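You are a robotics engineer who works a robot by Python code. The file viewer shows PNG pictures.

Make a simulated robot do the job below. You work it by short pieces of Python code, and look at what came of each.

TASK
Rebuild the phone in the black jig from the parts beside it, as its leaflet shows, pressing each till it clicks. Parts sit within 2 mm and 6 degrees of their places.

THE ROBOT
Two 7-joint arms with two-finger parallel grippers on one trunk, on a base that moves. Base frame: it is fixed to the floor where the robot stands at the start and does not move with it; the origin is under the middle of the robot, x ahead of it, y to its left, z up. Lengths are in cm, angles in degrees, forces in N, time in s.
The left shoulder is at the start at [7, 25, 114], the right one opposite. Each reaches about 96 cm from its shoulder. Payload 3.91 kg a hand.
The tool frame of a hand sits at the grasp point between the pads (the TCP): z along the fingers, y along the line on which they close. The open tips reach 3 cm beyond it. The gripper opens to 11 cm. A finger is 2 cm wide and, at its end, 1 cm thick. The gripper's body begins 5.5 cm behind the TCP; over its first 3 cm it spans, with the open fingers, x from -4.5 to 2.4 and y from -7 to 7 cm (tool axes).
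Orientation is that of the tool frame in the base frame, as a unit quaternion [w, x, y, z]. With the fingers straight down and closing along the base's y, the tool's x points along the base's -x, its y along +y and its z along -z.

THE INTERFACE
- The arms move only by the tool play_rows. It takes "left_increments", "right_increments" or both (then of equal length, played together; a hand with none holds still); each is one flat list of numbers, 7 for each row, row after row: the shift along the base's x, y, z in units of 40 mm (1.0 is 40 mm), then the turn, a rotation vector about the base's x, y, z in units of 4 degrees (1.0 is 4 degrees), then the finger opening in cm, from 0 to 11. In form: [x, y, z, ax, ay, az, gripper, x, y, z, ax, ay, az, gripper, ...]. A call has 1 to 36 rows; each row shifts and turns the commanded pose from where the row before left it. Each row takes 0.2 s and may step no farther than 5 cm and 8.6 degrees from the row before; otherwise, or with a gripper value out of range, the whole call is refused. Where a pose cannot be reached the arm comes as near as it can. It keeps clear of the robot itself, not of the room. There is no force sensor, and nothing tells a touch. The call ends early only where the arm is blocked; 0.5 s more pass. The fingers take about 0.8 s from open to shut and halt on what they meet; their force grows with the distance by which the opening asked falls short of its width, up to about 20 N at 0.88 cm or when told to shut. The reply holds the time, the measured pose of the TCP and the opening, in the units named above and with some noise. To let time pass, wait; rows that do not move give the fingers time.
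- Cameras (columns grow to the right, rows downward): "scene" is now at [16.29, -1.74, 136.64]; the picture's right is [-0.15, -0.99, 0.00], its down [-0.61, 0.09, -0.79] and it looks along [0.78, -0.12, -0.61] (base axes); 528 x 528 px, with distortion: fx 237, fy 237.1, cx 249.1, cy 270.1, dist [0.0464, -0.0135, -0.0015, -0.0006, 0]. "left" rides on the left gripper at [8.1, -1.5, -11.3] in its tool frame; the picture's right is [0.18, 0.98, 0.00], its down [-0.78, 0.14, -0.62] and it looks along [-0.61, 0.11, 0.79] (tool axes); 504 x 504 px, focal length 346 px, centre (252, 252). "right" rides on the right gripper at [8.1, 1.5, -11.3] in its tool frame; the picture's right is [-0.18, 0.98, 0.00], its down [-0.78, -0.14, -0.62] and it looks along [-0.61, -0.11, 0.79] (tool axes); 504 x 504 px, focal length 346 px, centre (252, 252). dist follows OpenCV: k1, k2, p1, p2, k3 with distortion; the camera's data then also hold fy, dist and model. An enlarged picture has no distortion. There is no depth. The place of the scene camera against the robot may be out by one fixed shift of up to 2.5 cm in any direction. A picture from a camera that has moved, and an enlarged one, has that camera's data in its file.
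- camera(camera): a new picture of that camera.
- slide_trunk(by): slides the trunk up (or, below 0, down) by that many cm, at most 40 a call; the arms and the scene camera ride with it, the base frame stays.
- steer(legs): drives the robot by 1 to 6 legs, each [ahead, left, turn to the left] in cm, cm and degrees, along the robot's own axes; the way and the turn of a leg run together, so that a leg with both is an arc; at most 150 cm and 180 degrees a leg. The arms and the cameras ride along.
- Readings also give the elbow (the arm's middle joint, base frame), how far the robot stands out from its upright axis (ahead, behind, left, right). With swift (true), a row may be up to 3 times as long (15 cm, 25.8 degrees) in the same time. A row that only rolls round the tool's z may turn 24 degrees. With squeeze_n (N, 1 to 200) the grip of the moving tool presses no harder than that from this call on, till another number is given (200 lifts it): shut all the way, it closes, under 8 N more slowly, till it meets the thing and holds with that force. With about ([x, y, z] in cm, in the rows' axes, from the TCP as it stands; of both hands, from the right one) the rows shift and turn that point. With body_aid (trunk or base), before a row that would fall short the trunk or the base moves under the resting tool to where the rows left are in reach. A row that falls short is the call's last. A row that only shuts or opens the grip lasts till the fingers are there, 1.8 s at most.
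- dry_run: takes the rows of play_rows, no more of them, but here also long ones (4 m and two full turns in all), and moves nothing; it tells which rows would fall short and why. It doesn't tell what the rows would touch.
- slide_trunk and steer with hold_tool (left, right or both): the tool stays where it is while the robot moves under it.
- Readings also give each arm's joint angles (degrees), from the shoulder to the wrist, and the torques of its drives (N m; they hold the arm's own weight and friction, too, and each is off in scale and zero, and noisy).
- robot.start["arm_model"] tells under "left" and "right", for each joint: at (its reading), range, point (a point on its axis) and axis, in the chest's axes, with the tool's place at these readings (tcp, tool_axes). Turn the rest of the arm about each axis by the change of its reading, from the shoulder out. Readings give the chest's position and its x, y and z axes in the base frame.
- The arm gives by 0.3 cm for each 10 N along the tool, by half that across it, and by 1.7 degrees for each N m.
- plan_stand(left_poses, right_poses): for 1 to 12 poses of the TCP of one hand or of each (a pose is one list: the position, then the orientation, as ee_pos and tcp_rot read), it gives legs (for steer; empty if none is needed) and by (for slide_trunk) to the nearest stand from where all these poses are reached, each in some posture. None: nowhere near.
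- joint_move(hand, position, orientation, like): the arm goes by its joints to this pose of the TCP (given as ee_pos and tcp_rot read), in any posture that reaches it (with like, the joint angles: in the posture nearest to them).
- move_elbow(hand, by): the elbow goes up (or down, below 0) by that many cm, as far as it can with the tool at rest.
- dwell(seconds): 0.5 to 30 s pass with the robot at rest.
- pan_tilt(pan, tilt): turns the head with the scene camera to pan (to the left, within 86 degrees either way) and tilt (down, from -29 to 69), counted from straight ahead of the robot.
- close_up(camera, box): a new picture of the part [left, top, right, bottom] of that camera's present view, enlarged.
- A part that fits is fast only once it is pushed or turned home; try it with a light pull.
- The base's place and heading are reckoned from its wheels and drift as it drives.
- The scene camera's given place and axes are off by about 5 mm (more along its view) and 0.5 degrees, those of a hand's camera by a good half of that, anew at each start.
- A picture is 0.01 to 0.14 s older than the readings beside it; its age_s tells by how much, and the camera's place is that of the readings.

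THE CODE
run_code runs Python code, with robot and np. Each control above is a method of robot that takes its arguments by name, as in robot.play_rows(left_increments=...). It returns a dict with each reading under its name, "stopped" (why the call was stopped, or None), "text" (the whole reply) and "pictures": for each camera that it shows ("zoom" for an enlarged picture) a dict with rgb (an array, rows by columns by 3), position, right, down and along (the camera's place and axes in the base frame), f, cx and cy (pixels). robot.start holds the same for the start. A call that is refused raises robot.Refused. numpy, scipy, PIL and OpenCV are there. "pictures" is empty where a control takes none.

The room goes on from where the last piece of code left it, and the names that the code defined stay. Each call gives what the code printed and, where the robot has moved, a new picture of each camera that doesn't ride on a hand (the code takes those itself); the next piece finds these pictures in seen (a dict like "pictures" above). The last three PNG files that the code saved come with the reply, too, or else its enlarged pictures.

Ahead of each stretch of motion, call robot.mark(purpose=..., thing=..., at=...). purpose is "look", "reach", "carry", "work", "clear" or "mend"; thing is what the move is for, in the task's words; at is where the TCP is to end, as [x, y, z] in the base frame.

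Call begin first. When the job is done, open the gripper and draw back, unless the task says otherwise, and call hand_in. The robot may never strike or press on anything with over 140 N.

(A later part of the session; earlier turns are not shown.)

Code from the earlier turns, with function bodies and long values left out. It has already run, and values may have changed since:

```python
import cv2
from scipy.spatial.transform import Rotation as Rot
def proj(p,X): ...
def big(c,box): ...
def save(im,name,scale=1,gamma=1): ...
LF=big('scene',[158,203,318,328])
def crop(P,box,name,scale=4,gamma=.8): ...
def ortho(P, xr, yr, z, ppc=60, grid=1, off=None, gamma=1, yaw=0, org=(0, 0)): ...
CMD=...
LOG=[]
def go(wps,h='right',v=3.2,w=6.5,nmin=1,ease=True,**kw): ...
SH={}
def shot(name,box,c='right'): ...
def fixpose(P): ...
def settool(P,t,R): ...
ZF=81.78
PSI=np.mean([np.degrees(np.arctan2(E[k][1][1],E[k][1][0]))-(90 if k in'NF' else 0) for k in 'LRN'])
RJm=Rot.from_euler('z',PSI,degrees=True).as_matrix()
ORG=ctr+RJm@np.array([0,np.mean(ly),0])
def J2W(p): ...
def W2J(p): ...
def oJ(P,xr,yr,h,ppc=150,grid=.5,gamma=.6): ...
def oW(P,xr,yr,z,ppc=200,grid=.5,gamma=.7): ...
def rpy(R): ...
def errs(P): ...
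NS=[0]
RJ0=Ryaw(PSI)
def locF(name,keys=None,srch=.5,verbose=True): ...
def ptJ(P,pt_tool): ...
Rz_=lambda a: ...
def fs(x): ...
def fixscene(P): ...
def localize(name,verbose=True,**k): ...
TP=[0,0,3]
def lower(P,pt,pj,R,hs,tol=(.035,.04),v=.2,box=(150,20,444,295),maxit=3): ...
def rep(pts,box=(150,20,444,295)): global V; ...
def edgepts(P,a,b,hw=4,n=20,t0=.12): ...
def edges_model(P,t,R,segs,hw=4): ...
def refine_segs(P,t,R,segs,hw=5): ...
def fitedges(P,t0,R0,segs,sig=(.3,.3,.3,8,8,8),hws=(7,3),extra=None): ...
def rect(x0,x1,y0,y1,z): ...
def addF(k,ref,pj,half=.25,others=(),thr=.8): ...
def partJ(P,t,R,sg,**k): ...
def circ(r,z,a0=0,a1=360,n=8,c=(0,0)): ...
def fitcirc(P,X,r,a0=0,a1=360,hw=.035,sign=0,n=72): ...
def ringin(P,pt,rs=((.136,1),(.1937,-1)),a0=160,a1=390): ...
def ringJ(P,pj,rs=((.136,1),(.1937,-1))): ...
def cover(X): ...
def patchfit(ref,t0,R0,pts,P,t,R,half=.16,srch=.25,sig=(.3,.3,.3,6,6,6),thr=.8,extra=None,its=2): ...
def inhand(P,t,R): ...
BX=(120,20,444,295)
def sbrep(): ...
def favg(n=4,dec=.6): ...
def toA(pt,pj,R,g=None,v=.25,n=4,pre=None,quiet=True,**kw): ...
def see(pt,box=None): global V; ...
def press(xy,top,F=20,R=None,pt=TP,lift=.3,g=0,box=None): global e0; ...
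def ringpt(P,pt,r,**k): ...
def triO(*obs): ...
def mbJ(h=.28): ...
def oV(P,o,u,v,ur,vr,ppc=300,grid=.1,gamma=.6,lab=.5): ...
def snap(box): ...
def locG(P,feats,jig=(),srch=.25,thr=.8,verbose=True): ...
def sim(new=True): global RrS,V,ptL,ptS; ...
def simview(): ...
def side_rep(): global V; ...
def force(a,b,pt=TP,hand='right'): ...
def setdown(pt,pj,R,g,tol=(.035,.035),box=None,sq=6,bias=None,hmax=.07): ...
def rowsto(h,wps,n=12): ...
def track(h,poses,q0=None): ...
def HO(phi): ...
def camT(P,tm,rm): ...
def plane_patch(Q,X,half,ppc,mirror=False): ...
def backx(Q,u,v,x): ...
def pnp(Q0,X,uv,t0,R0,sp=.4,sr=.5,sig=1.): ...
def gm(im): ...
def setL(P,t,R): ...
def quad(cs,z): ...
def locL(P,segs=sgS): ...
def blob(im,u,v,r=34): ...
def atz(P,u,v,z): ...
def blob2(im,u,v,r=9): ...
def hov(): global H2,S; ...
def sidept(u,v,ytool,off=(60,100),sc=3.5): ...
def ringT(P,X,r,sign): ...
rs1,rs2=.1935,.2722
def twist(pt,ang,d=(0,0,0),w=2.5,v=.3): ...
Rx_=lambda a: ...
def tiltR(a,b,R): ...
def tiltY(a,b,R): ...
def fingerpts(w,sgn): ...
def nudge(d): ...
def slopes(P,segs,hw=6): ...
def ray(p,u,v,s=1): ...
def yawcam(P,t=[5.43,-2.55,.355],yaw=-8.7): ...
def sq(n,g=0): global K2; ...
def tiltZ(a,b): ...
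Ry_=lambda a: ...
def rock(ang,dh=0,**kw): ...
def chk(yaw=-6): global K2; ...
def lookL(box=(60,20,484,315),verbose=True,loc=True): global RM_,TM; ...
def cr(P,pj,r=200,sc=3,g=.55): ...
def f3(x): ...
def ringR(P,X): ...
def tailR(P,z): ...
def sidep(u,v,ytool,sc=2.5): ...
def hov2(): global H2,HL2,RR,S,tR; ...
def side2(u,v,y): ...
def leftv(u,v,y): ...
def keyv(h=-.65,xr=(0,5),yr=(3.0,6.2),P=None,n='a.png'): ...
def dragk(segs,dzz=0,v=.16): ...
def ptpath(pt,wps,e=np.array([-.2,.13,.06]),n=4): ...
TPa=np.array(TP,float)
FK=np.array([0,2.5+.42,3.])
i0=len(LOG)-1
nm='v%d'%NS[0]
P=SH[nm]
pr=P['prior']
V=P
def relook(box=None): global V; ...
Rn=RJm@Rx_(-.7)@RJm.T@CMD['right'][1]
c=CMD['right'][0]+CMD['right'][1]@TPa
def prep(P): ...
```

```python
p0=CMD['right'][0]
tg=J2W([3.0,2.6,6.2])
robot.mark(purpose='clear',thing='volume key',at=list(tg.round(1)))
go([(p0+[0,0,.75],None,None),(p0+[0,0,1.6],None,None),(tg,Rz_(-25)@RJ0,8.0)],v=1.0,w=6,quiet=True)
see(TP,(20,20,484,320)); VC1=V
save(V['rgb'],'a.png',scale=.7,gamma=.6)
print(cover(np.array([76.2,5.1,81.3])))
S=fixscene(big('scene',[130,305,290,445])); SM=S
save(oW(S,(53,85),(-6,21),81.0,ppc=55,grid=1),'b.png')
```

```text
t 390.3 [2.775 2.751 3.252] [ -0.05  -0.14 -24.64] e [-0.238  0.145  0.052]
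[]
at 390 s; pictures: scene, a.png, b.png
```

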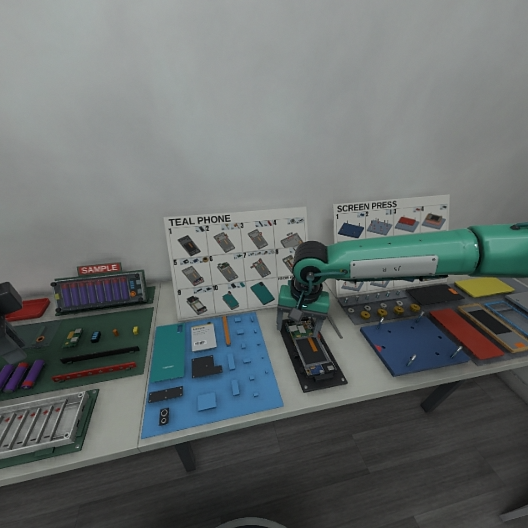

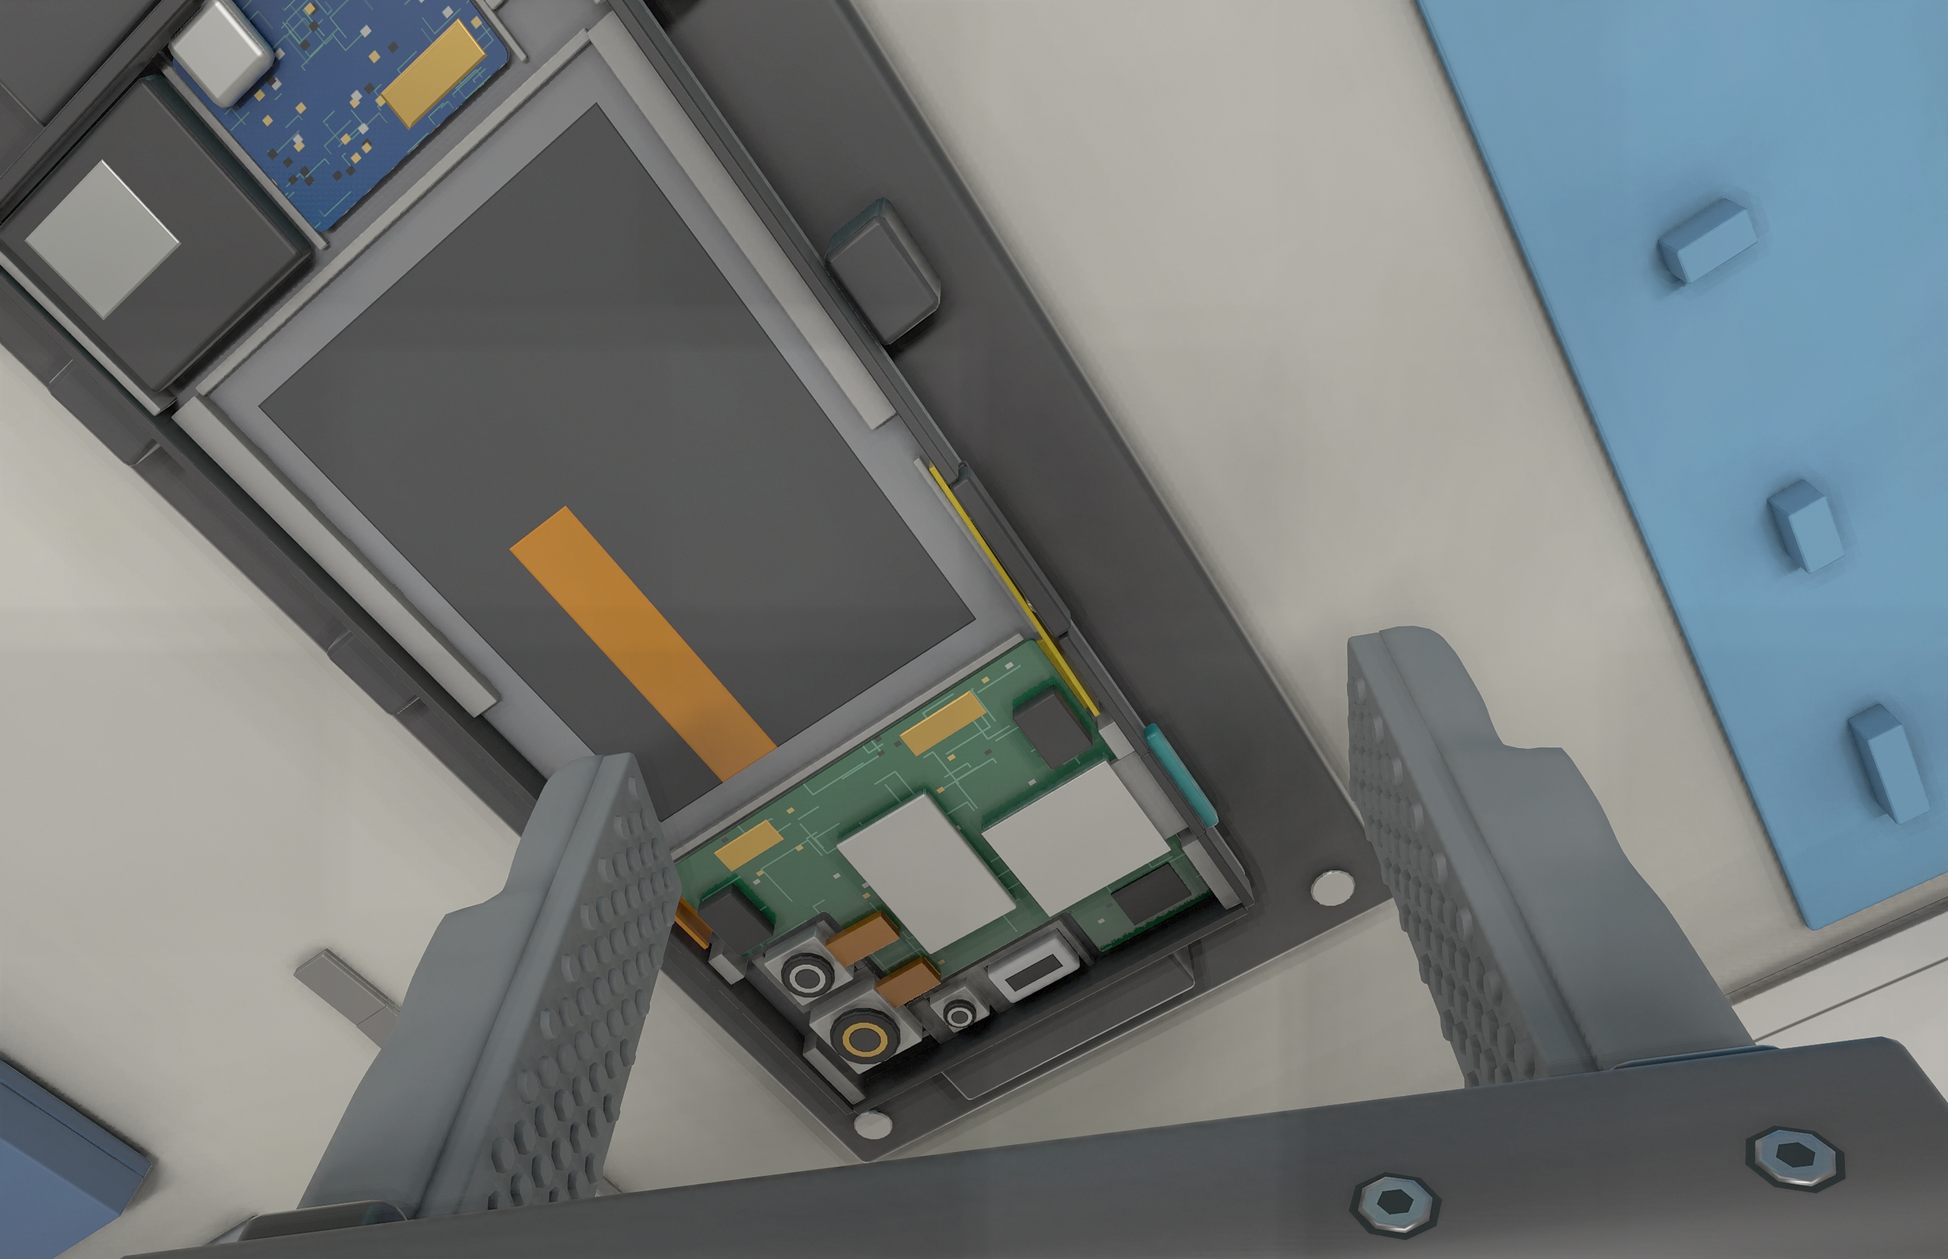

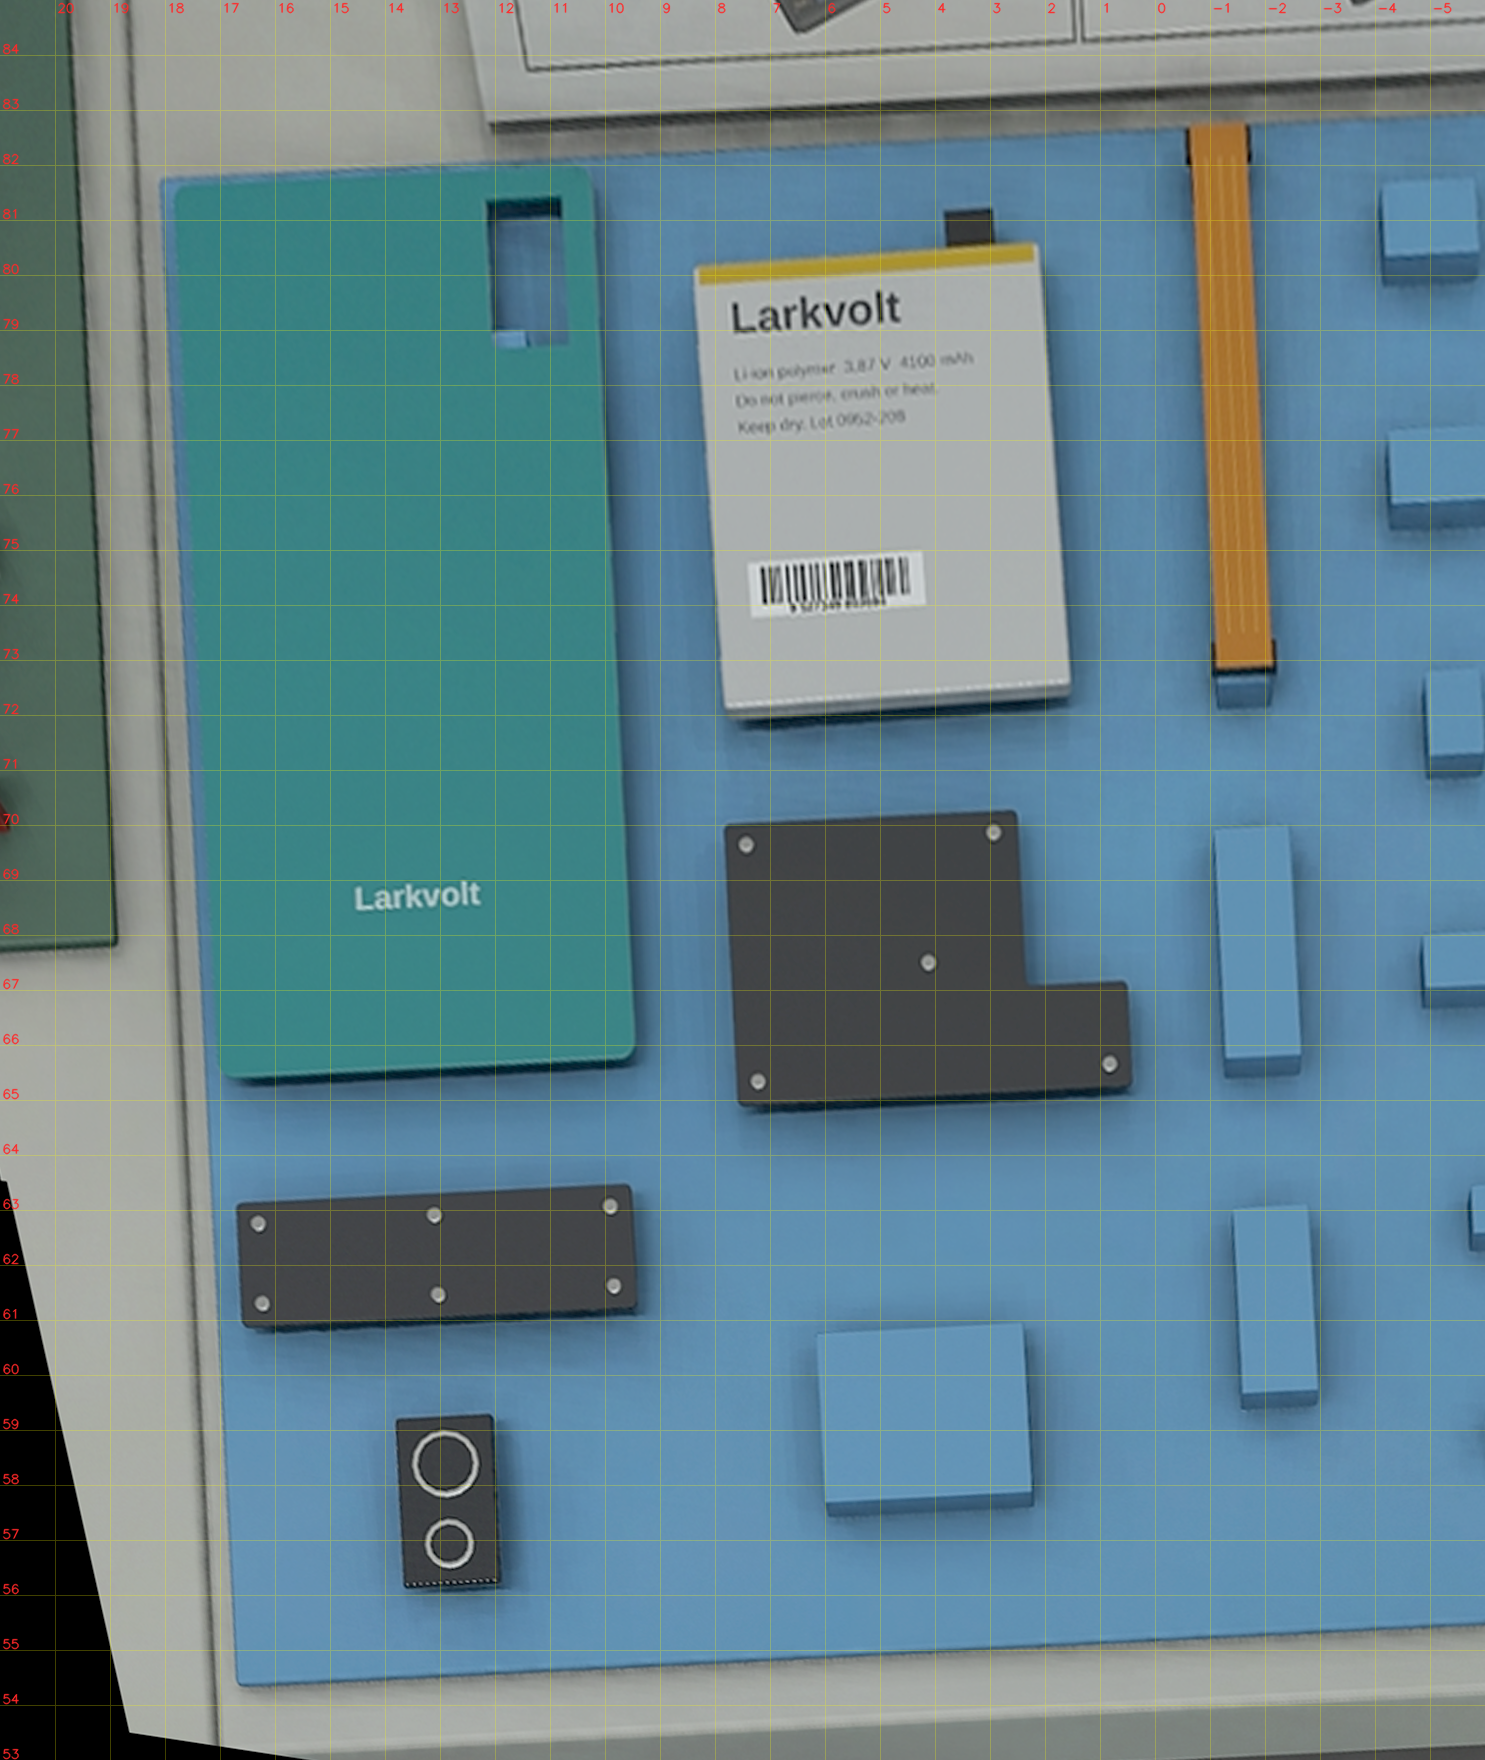

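```python
def hcheck(nm,pj,A,B,half=.3,hs=np.arange(-.25,.36,.01)):
    best=[]
    for d in hs:
        I=[cv2.GaussianBlur(ortho(P,(pj[0]-half,pj[0]+half),(pj[1]-half,pj[1]+half),ZF+pj[2]+d,150,0,yaw=PSI,org=ORG[:2]).astype(np.float32),(0,0),1) for P in (A,B)]
        best.append(float(cv2.matchTemplate(I[0],I[1],cv2.TM_CCOEFF_NORMED)[0,0]))
    i=int(np.argmax(best)); print('%-10s home %.3f  seen %.3f  score %.2f'%(nm,pj[2],pj[2]+hs[i],best[i]))
A=VC1
for nm,pj,B,hf in (('small cam',(5.515,-2.53,.505),'v221',.25),('main cam',(6.97,-2.53,.56),'v206',.35),('front cam',(7.52,-1.08,.45),'v200',.2),('earpiece',(7.52,.3,.32),'v200',.5),('shield',(6.25,.75,.385),'v200',.15),('shield2',(3.95,.75,.385),'v200',.15),
                 ('board',(3.27,1.1,.17),'v200',.3),('board2',(7.3,1.7,.14),'v200',.2),('board3',(3.3,-1.5,.17),'v200',.25),('sub',(-6.1,.5,.19),'v209',.35),('speaker',(-6.5,-1.55,.44),'v200',.25),('yflex',(.3,3.58,.44),'v200',.08),('sim',(6.65,3.9,.45),'v200',.12)):
    try: hcheck(nm,pj,A,SH[B],hf)
    except Exception as ex: print(nm,ex)
save(np.hstack([oJ(P,(0.1,3.2),(3.2,4.2),.52,ppc=450,grid=.25,gamma=.45) for P in (VC1,SH['v235'],SH['v232'])]),'a.png')
save(np.hstack([oJ(VC1,(4.7,8.0),(-3.5,-.6),h,ppc=300,grid=.25,gamma=.5) for h in (.505,.355)]),'b.png')
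ringJ(VC1,[5.515,-2.53,.505],((rs1,1),(rs2,-1)))
```

```text
small cam  home 0.505  seen 0.355  score 0.10
main cam   home 0.560  seen 0.570  score 0.97
front cam  home 0.450  seen 0.440  score 0.96
earpiece   home 0.320  seen 0.310  score 0.93
shield     home 0.385  seen 0.355  score 0.97
shield2    home 0.385  seen 0.345  score 0.96
board      home 0.170  seen 0.170  score 0.93
board2     home 0.140  seen 0.150  score 0.96
board3     home 0.170  seen 0.170  score 0.91
sub        home 0.190  seen 0.190  score 0.97
speaker    home 0.440  seen 0.480  score 0.94
yflex      home 0.440  seen 0.350  score 0.69
sim        home 0.450  seen 0.350  score 0.72
ring [ 5.512 -2.578  0.505] [ 5.466 -2.531  0.587] 0.001
ring [ 5.51  -2.576  0.505] [ 5.379 -2.442  0.737] 0.0016
at 390 s; pictures: a.png, b.png
```

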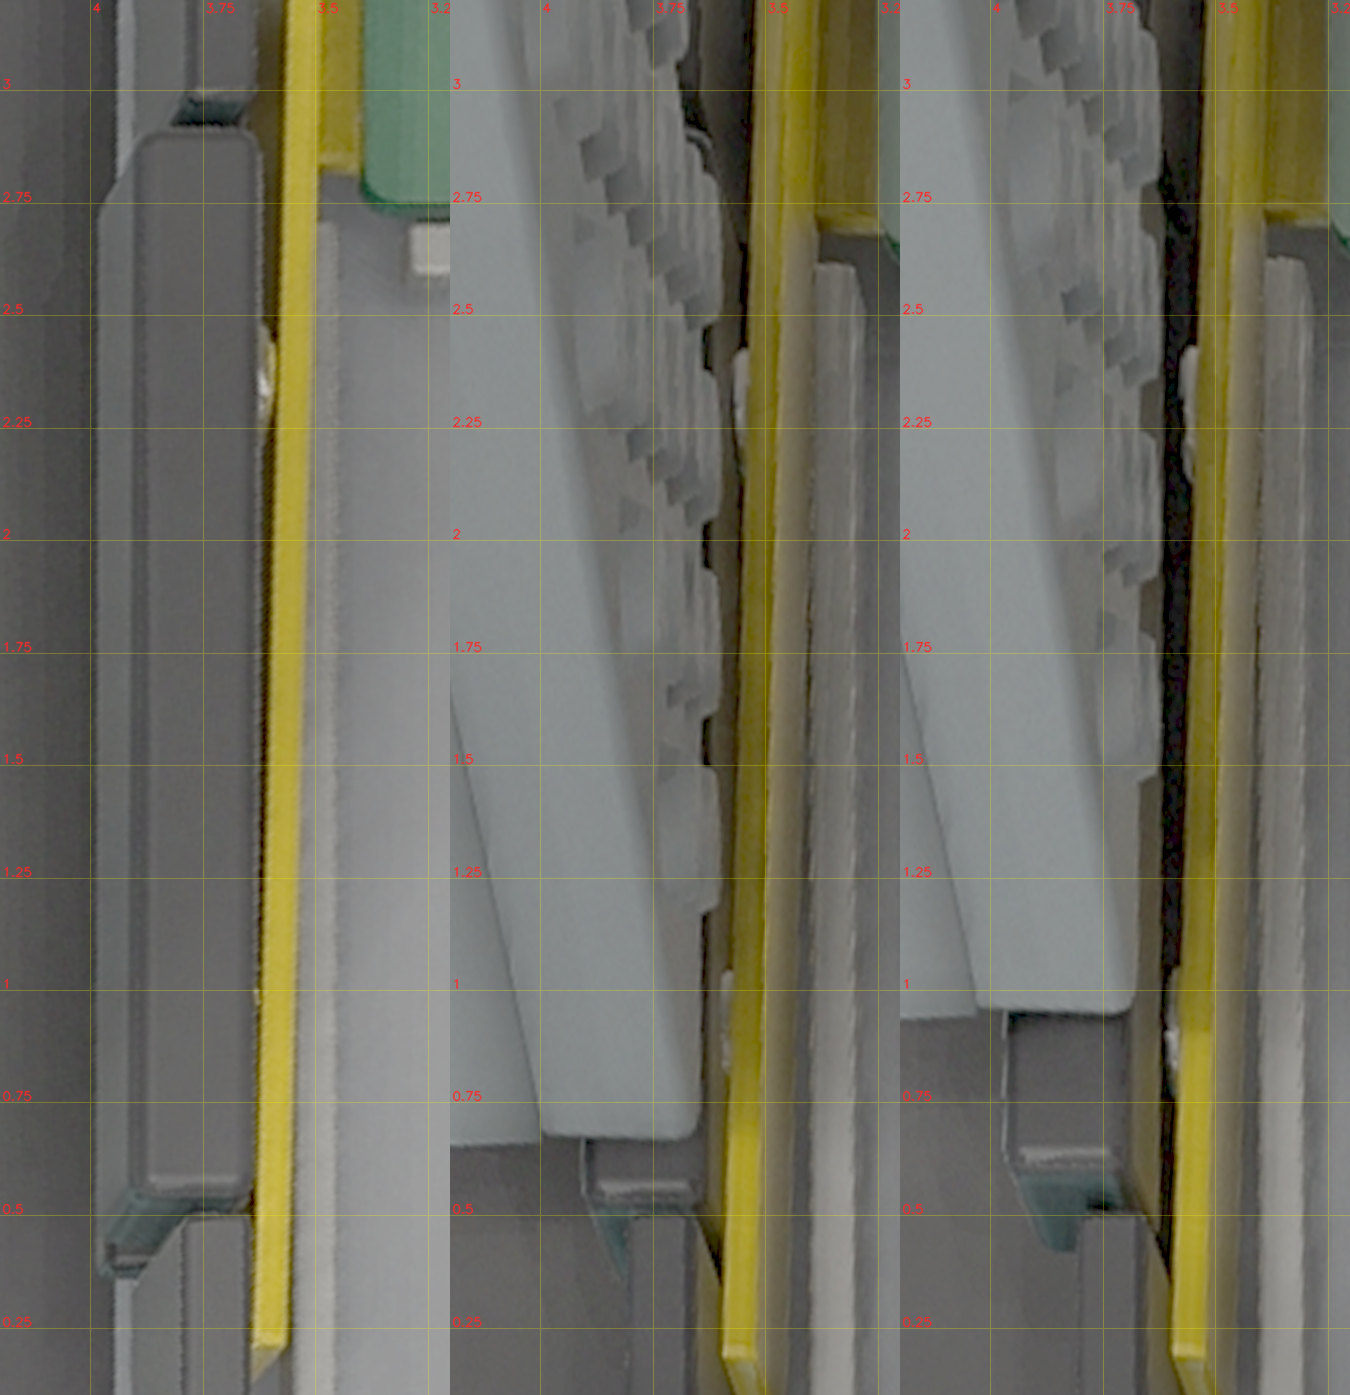

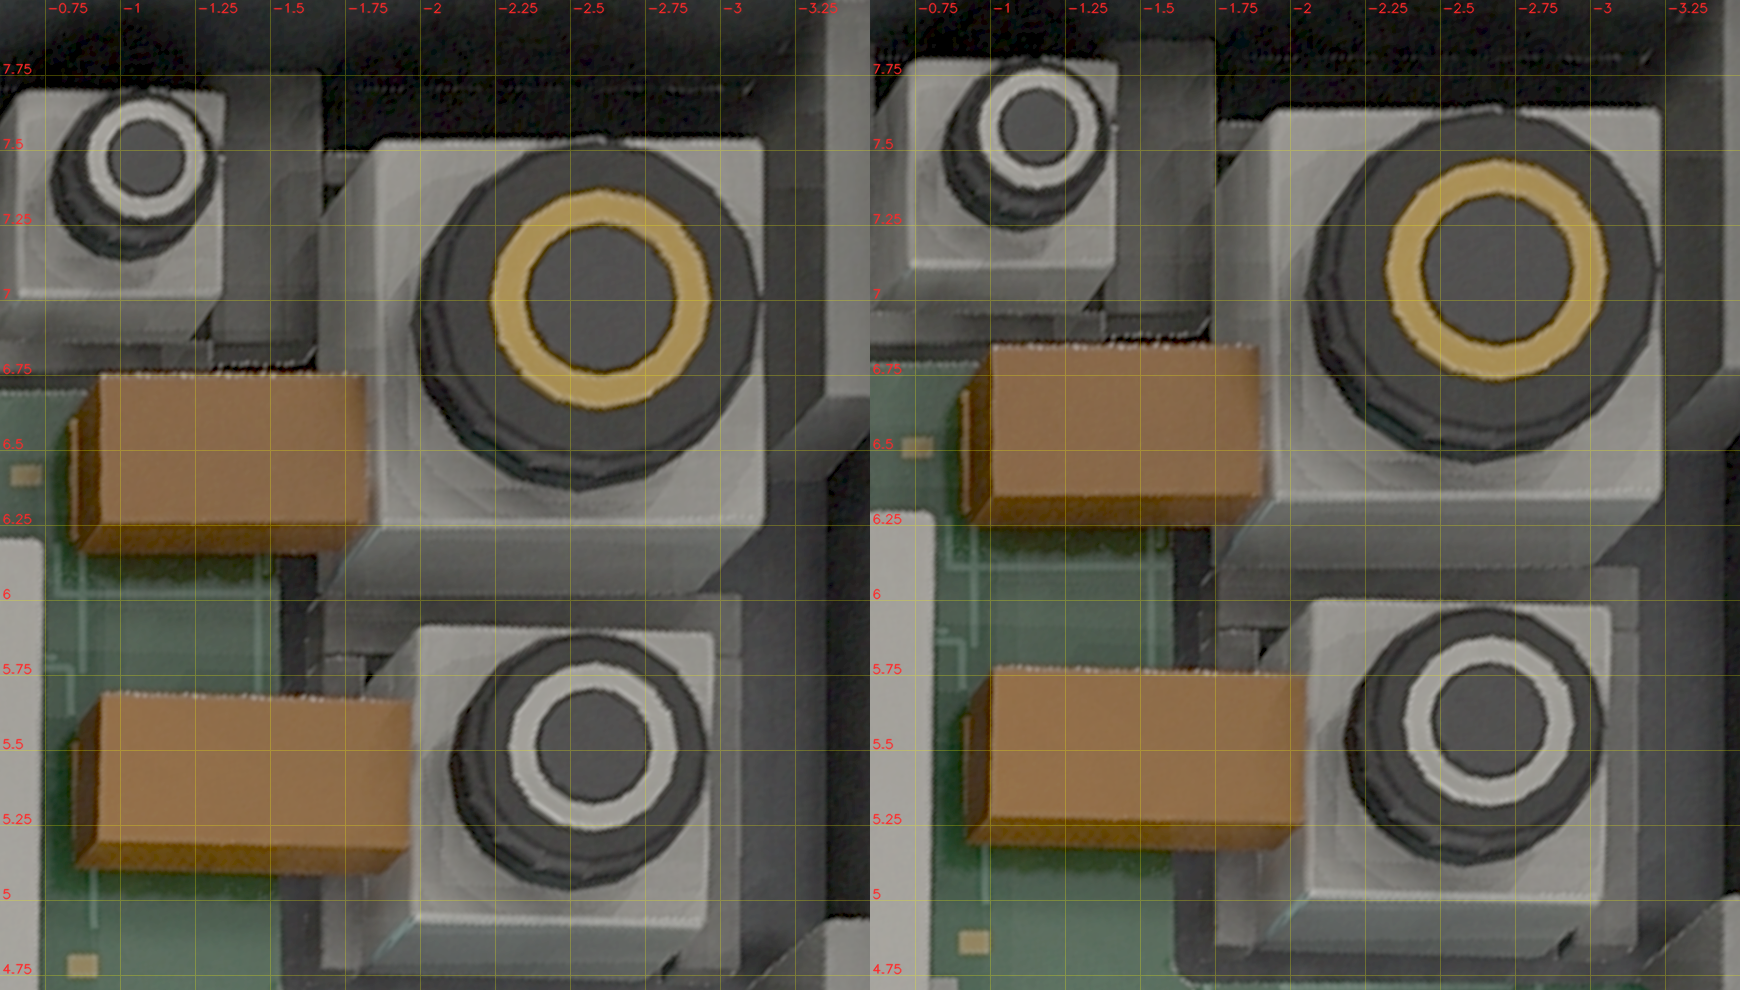

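```python
print([ (k,ptJ(SH[k],TP).round(1)) for k in ('v222','v223','v224','v225')])
for nm,pj,hf in (('speaker',(-6.5,-1.55,.44),.25),('motor',(-6.7,3.0,.35),.3),('power',(1.55,-3.76,.52),.12),('oflex',(1.15,-3.53,.44),.1)):
    print(nm,cover(J2W(pj))[:0])
    for a,b in (('v169','v184'),('v169','v140'),('v170','v140'),('v200','v225'),('v221','v225'),('v169','v225'),('v200','v140')):
        try:
            for P in (SH[a],SH[b]):
                uv=proj(P,J2W(pj)); assert 40<uv[0]<P['rgb'].shape[1]-40 and 40<uv[1]<P['rgb'].shape[0]-40
            hcheck(a+'/'+b,pj,SH[a],SH[b],hf)
        except AssertionError: pass
save(np.hstack([oJ(SH[k],(0.8,3.4),(-4.1,-3.1),.5,ppc=450,grid=.25,gamma=.45) for k in ('v169','v200','v225')]),'a.png')
save(np.hstack([oJ(SH[k],(0,4.5),(3.1,4.1),.44,ppc=350,grid=.25,gamma=.45) for k in ('v169','v170','v200','v206')]),'b.png')
```

```text
[('v222', array([-1.3,  1.9,  1. ])), ('v223', array([-1.3,  1.9,  1. ])), ('v224', array([-1.4,  1.6,  1.2])), ('v225', array([-1.3,  1.5,  0.3]))]
speaker []
v200/v225  home 0.440  seen 0.480  score 0.97
v221/v225  home 0.440  seen 0.470  score 0.93
v169/v225  home 0.440  seen 0.470  score 0.97
motor []
v169/v140  home 0.350  seen 0.360  score 0.93
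v221/v225  home 0.350  seen 0.360  score 0.84
v169/v225  home 0.350  seen 0.350  score 0.90
power []
v169/v184  home 0.520  seen 0.820  score 0.24
v200/v225  home 0.520  seen 0.540  score 0.83
v169/v225  home 0.520  seen 0.870  score 0.35
oflex []
v169/v184  home 0.440  seen 0.190  score -0.01
v200/v225  home 0.440  seen 0.450  score 0.98
v169/v225  home 0.440  seen 0.280  score 0.45
at 390 s; pictures: a.png, b.png
```

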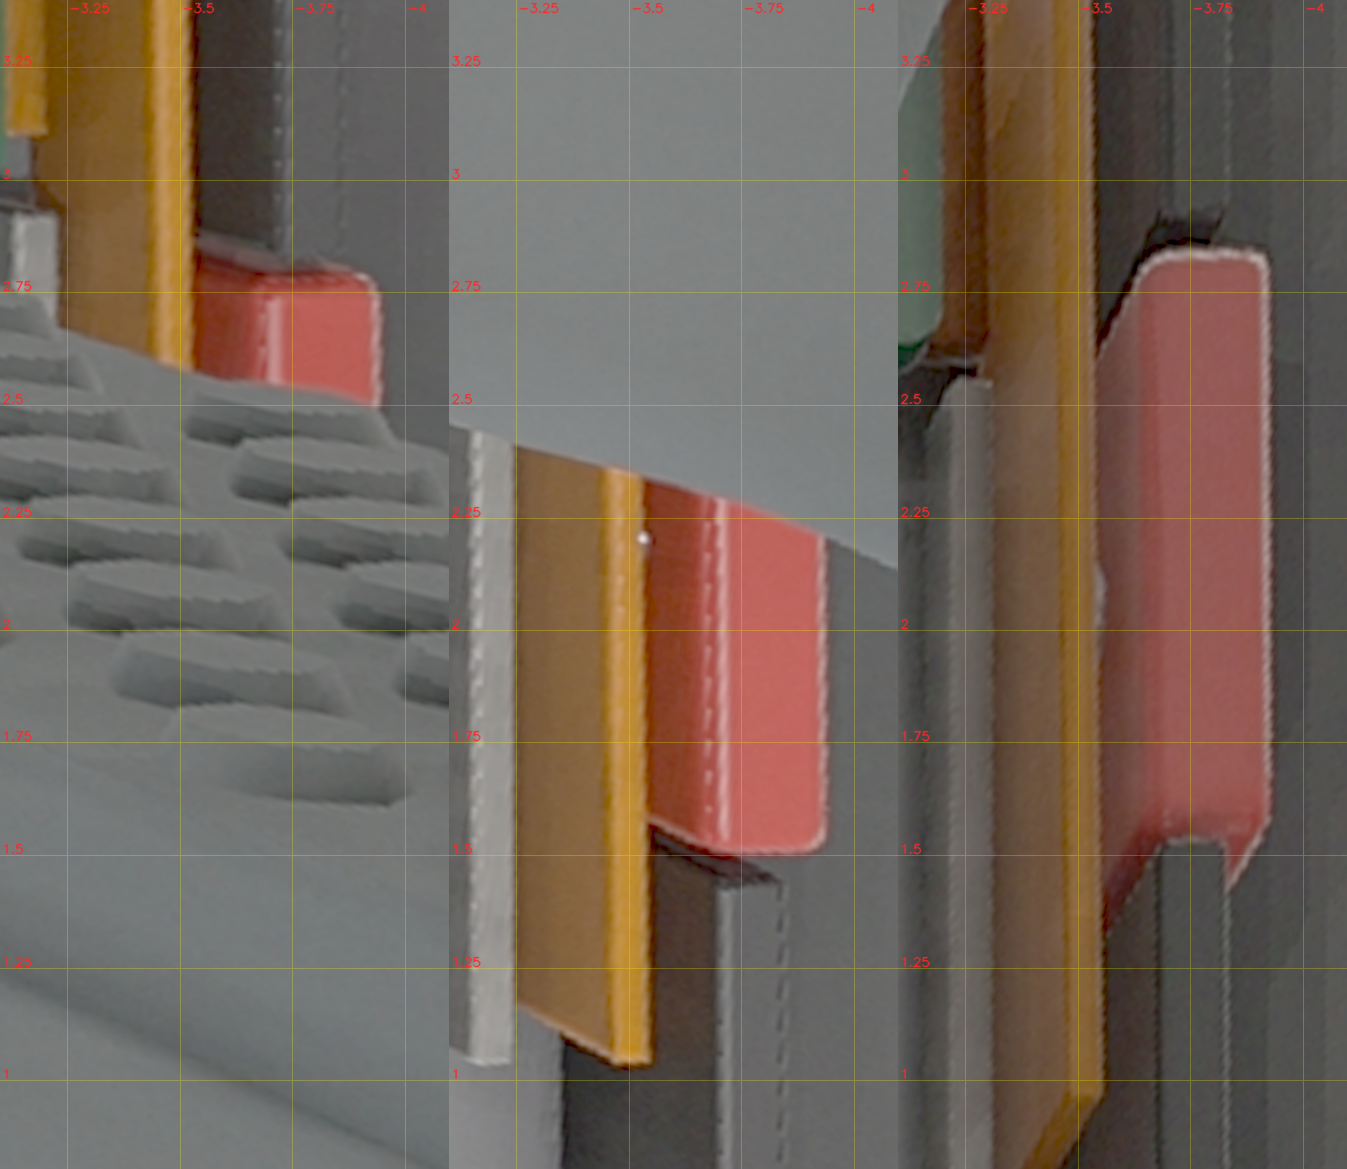

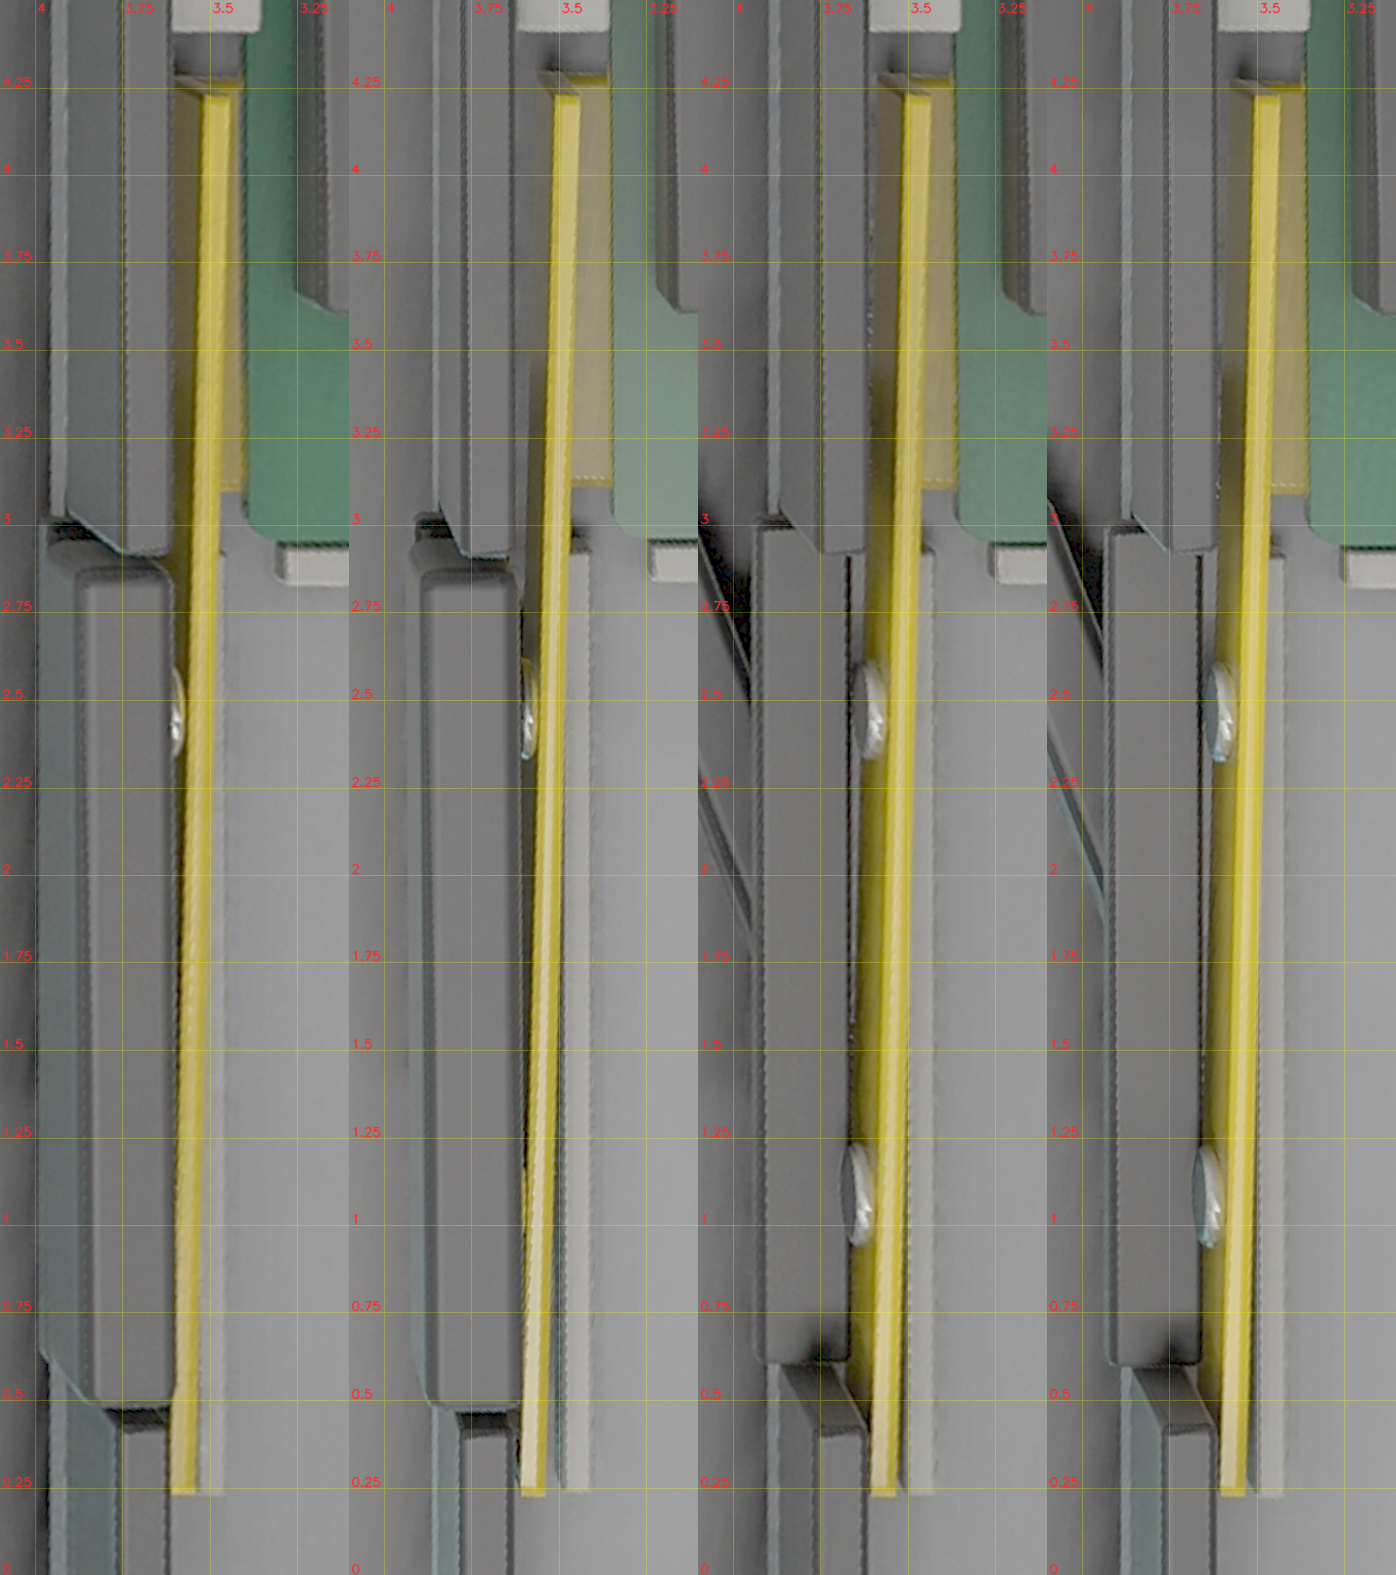

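```python
ims=[]
for i in range(176,196):
    P=SH['v%d'%i]; uv=proj(P,J2W([1.7,3.77,.5])); H,W=P['rgb'].shape[:2]
    if 0<uv[0]<W and 0<uv[1]<H:
        im=oJ(P,(0,3.4),(3.1,4.4),.52,ppc=130,grid=0,gamma=.5); cv2.putText(im,str(i),(5,25),0,.8,(255,0,0),2); ims.append(im)
        print(i,np.degrees(Rot.from_matrix(P['T'][1]@P['tcp'][1].T).as_rotvec()).round(1),(P['T'][0]-P['tcp'][0]).round(2))
n=10; ims+=[np.zeros_like(ims[0])]*(-len(ims)%n)
save(np.vstack([np.hstack(ims[i:i+n]) for i in range(0,len(ims),n)]),'a.png')
```

```text
176 [ 0.1 -0.2  0.7] [ 0.09 -0.01  0.03]
177 [ 0.  -0.4  0.8] [0.03 0.07 0.08]
178 [ 0.1 -0.3  0.6] [ 0.09 -0.    0.14]
179 [ 0.  -0.2  0.5] [0.05 0.08 0.04]
180 [0.3 0.5 0.6] [ 0.01 -0.01 -0.03]
181 [0.1 0.4 0.4] [0.16 0.05 0.04]
182 [0.1 0.5 0.4] [ 0.16 -0.04 -0.15]
183 [0.2 0.5 0.5] [ 0.1  -0.16 -0.01]
184 [0.1 0.3 0.6] [ 0.19 -0.01  0.06]
185 [0.2 0.4 0.3] [ 0.08  0.08 -0.04]
186 [0.1 0.4 0.6] [ 0.08  0.12 -0.03]
187 [0.1 0.4 0.6] [ 0.08  0.12 -0.03]
188 [0.1 0.4 0.9] [ 0.08  0.16 -0.03]
189 [0.1 0.5 0.9] [ 0.08  0.16 -0.03]
190 [0.2 0.4 0.7] [ 0.14 -0.03  0.11]
193 [0.1 0.4 0.8] [0.2  0.03 0.03]
194 [0.1 0.4 0.8] [0.2  0.03 0.02]
195 [0.1 0.3 0.9] [ 0.14  0.13 -0.03]
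at 390 s; pictures: a.png
```

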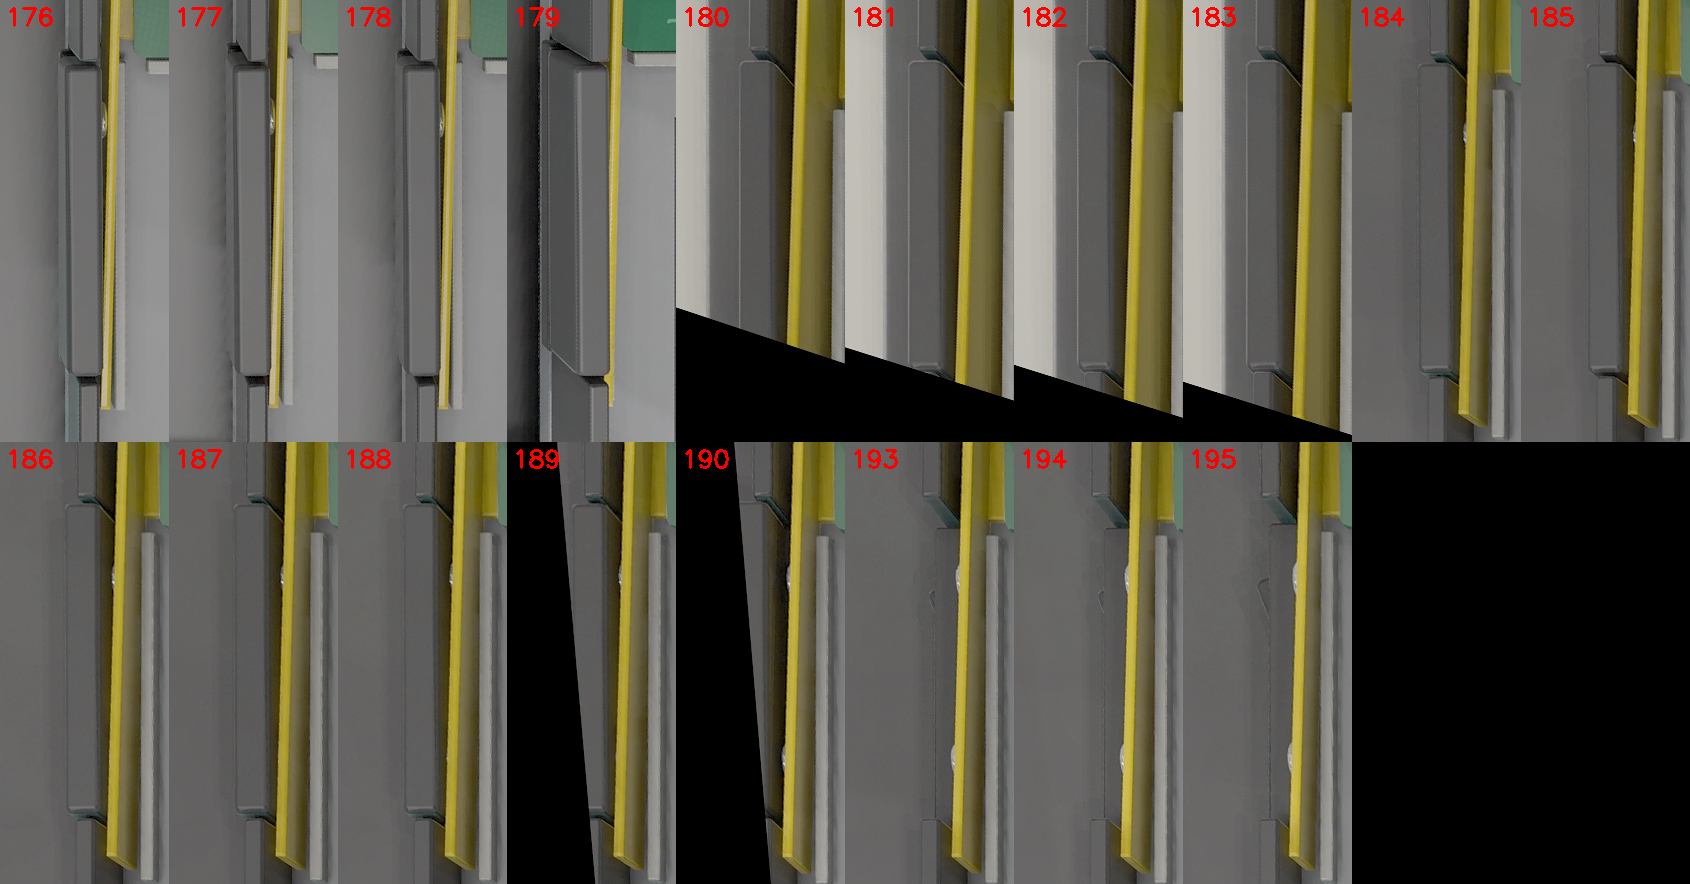

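```python
ims=[]
for i in (185,187,189,190,193):
    im=oJ(SH['v%d'%i],(0,3.4),(3.3,4.2),.52,ppc=400,grid=.25,gamma=.45); cv2.putText(im,str(i),(5,55),0,.8,(255,0,0),2); ims.append(im)
save(np.hstack(ims),'a.png')
cm=[SH['v%d'%i]['cmd'] for i in (184,195)]
on=False
for t,c,r in LOG:
    if np.allclose(c['right'][0],cm[0][0]): on=True
    if on: print(t,W2J(c['right'][0]+c['right'][1]@TPa).round(2),rpy(RJm.T@c['right'][1]),c['right'][2],r['right_width'],[k for k in SH if 'cmd' in SH[k] and SH[k]['cam']=='right' and np.allclose(SH[k]['cmd'][0],c['right'][0]) and abs(SH[k]['w']-r['right_width'])<1e-6])
    if on and np.allclose(c['right'][0],cm[1][0]): break
```

```text
271.1 [ 4.35 -3.    0.77] [ 2.17  2.45 -0.48] 2.2 2.2 ['v184']
272.1 [ 4.29 -3.02  0.28] [ 2.3   2.49 -0.24] 2.2 2.2 ['v185']
277.3 [ 4.29 -3.02  0.28] [ 2.3   2.49 -0.24] 0 1.76 ['v186', 'v187']
284.5 [ 4.29 -3.02  0.28] [ 2.3   2.49 -0.24] 0 1.69 ['v188']
288.5 [ 4.29 -3.02  0.28] [ 2.3   2.49 -0.24] 0 1.78 ['v189']
292.2 [ 4.29 -3.02  0.28] [ 2.3   2.49 -0.24] 2.1 2.12 []
293.3 [ 4.33 -2.98  0.27] [ 0.7  -0.49 -1.16] 2.1 2.1 ['v190']
298.5 [ 4.33 -2.98  0.27] [ 0.7  -0.49 -1.16] 0 1.78 []
300.4 [ 4.32 -2.98 -0.21] [ 0.78 -4.49 -1.17] 0.0 1.7 ['v191']
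304.9 [ 4.33 -3.88  0.22] [ 0.69 -0.29 -1.16] 0.0 1.14 ['v192']
308.5 [ 4.33 -3.26  0.22] [ 0.69 -0.29 -1.16] 0.0 1.26 []
309.2 [ 4.33 -3.26  0.22] [ 0.69 -0.29 -1.16] 1.6 1.54 ['v193', 'v194']
311.8 [ 4.18 -3.26  3.42] [ 0.69 -0.29 -1.16] 4.2 4.25 ['v195']
at 390 s; pictures: a.png
```

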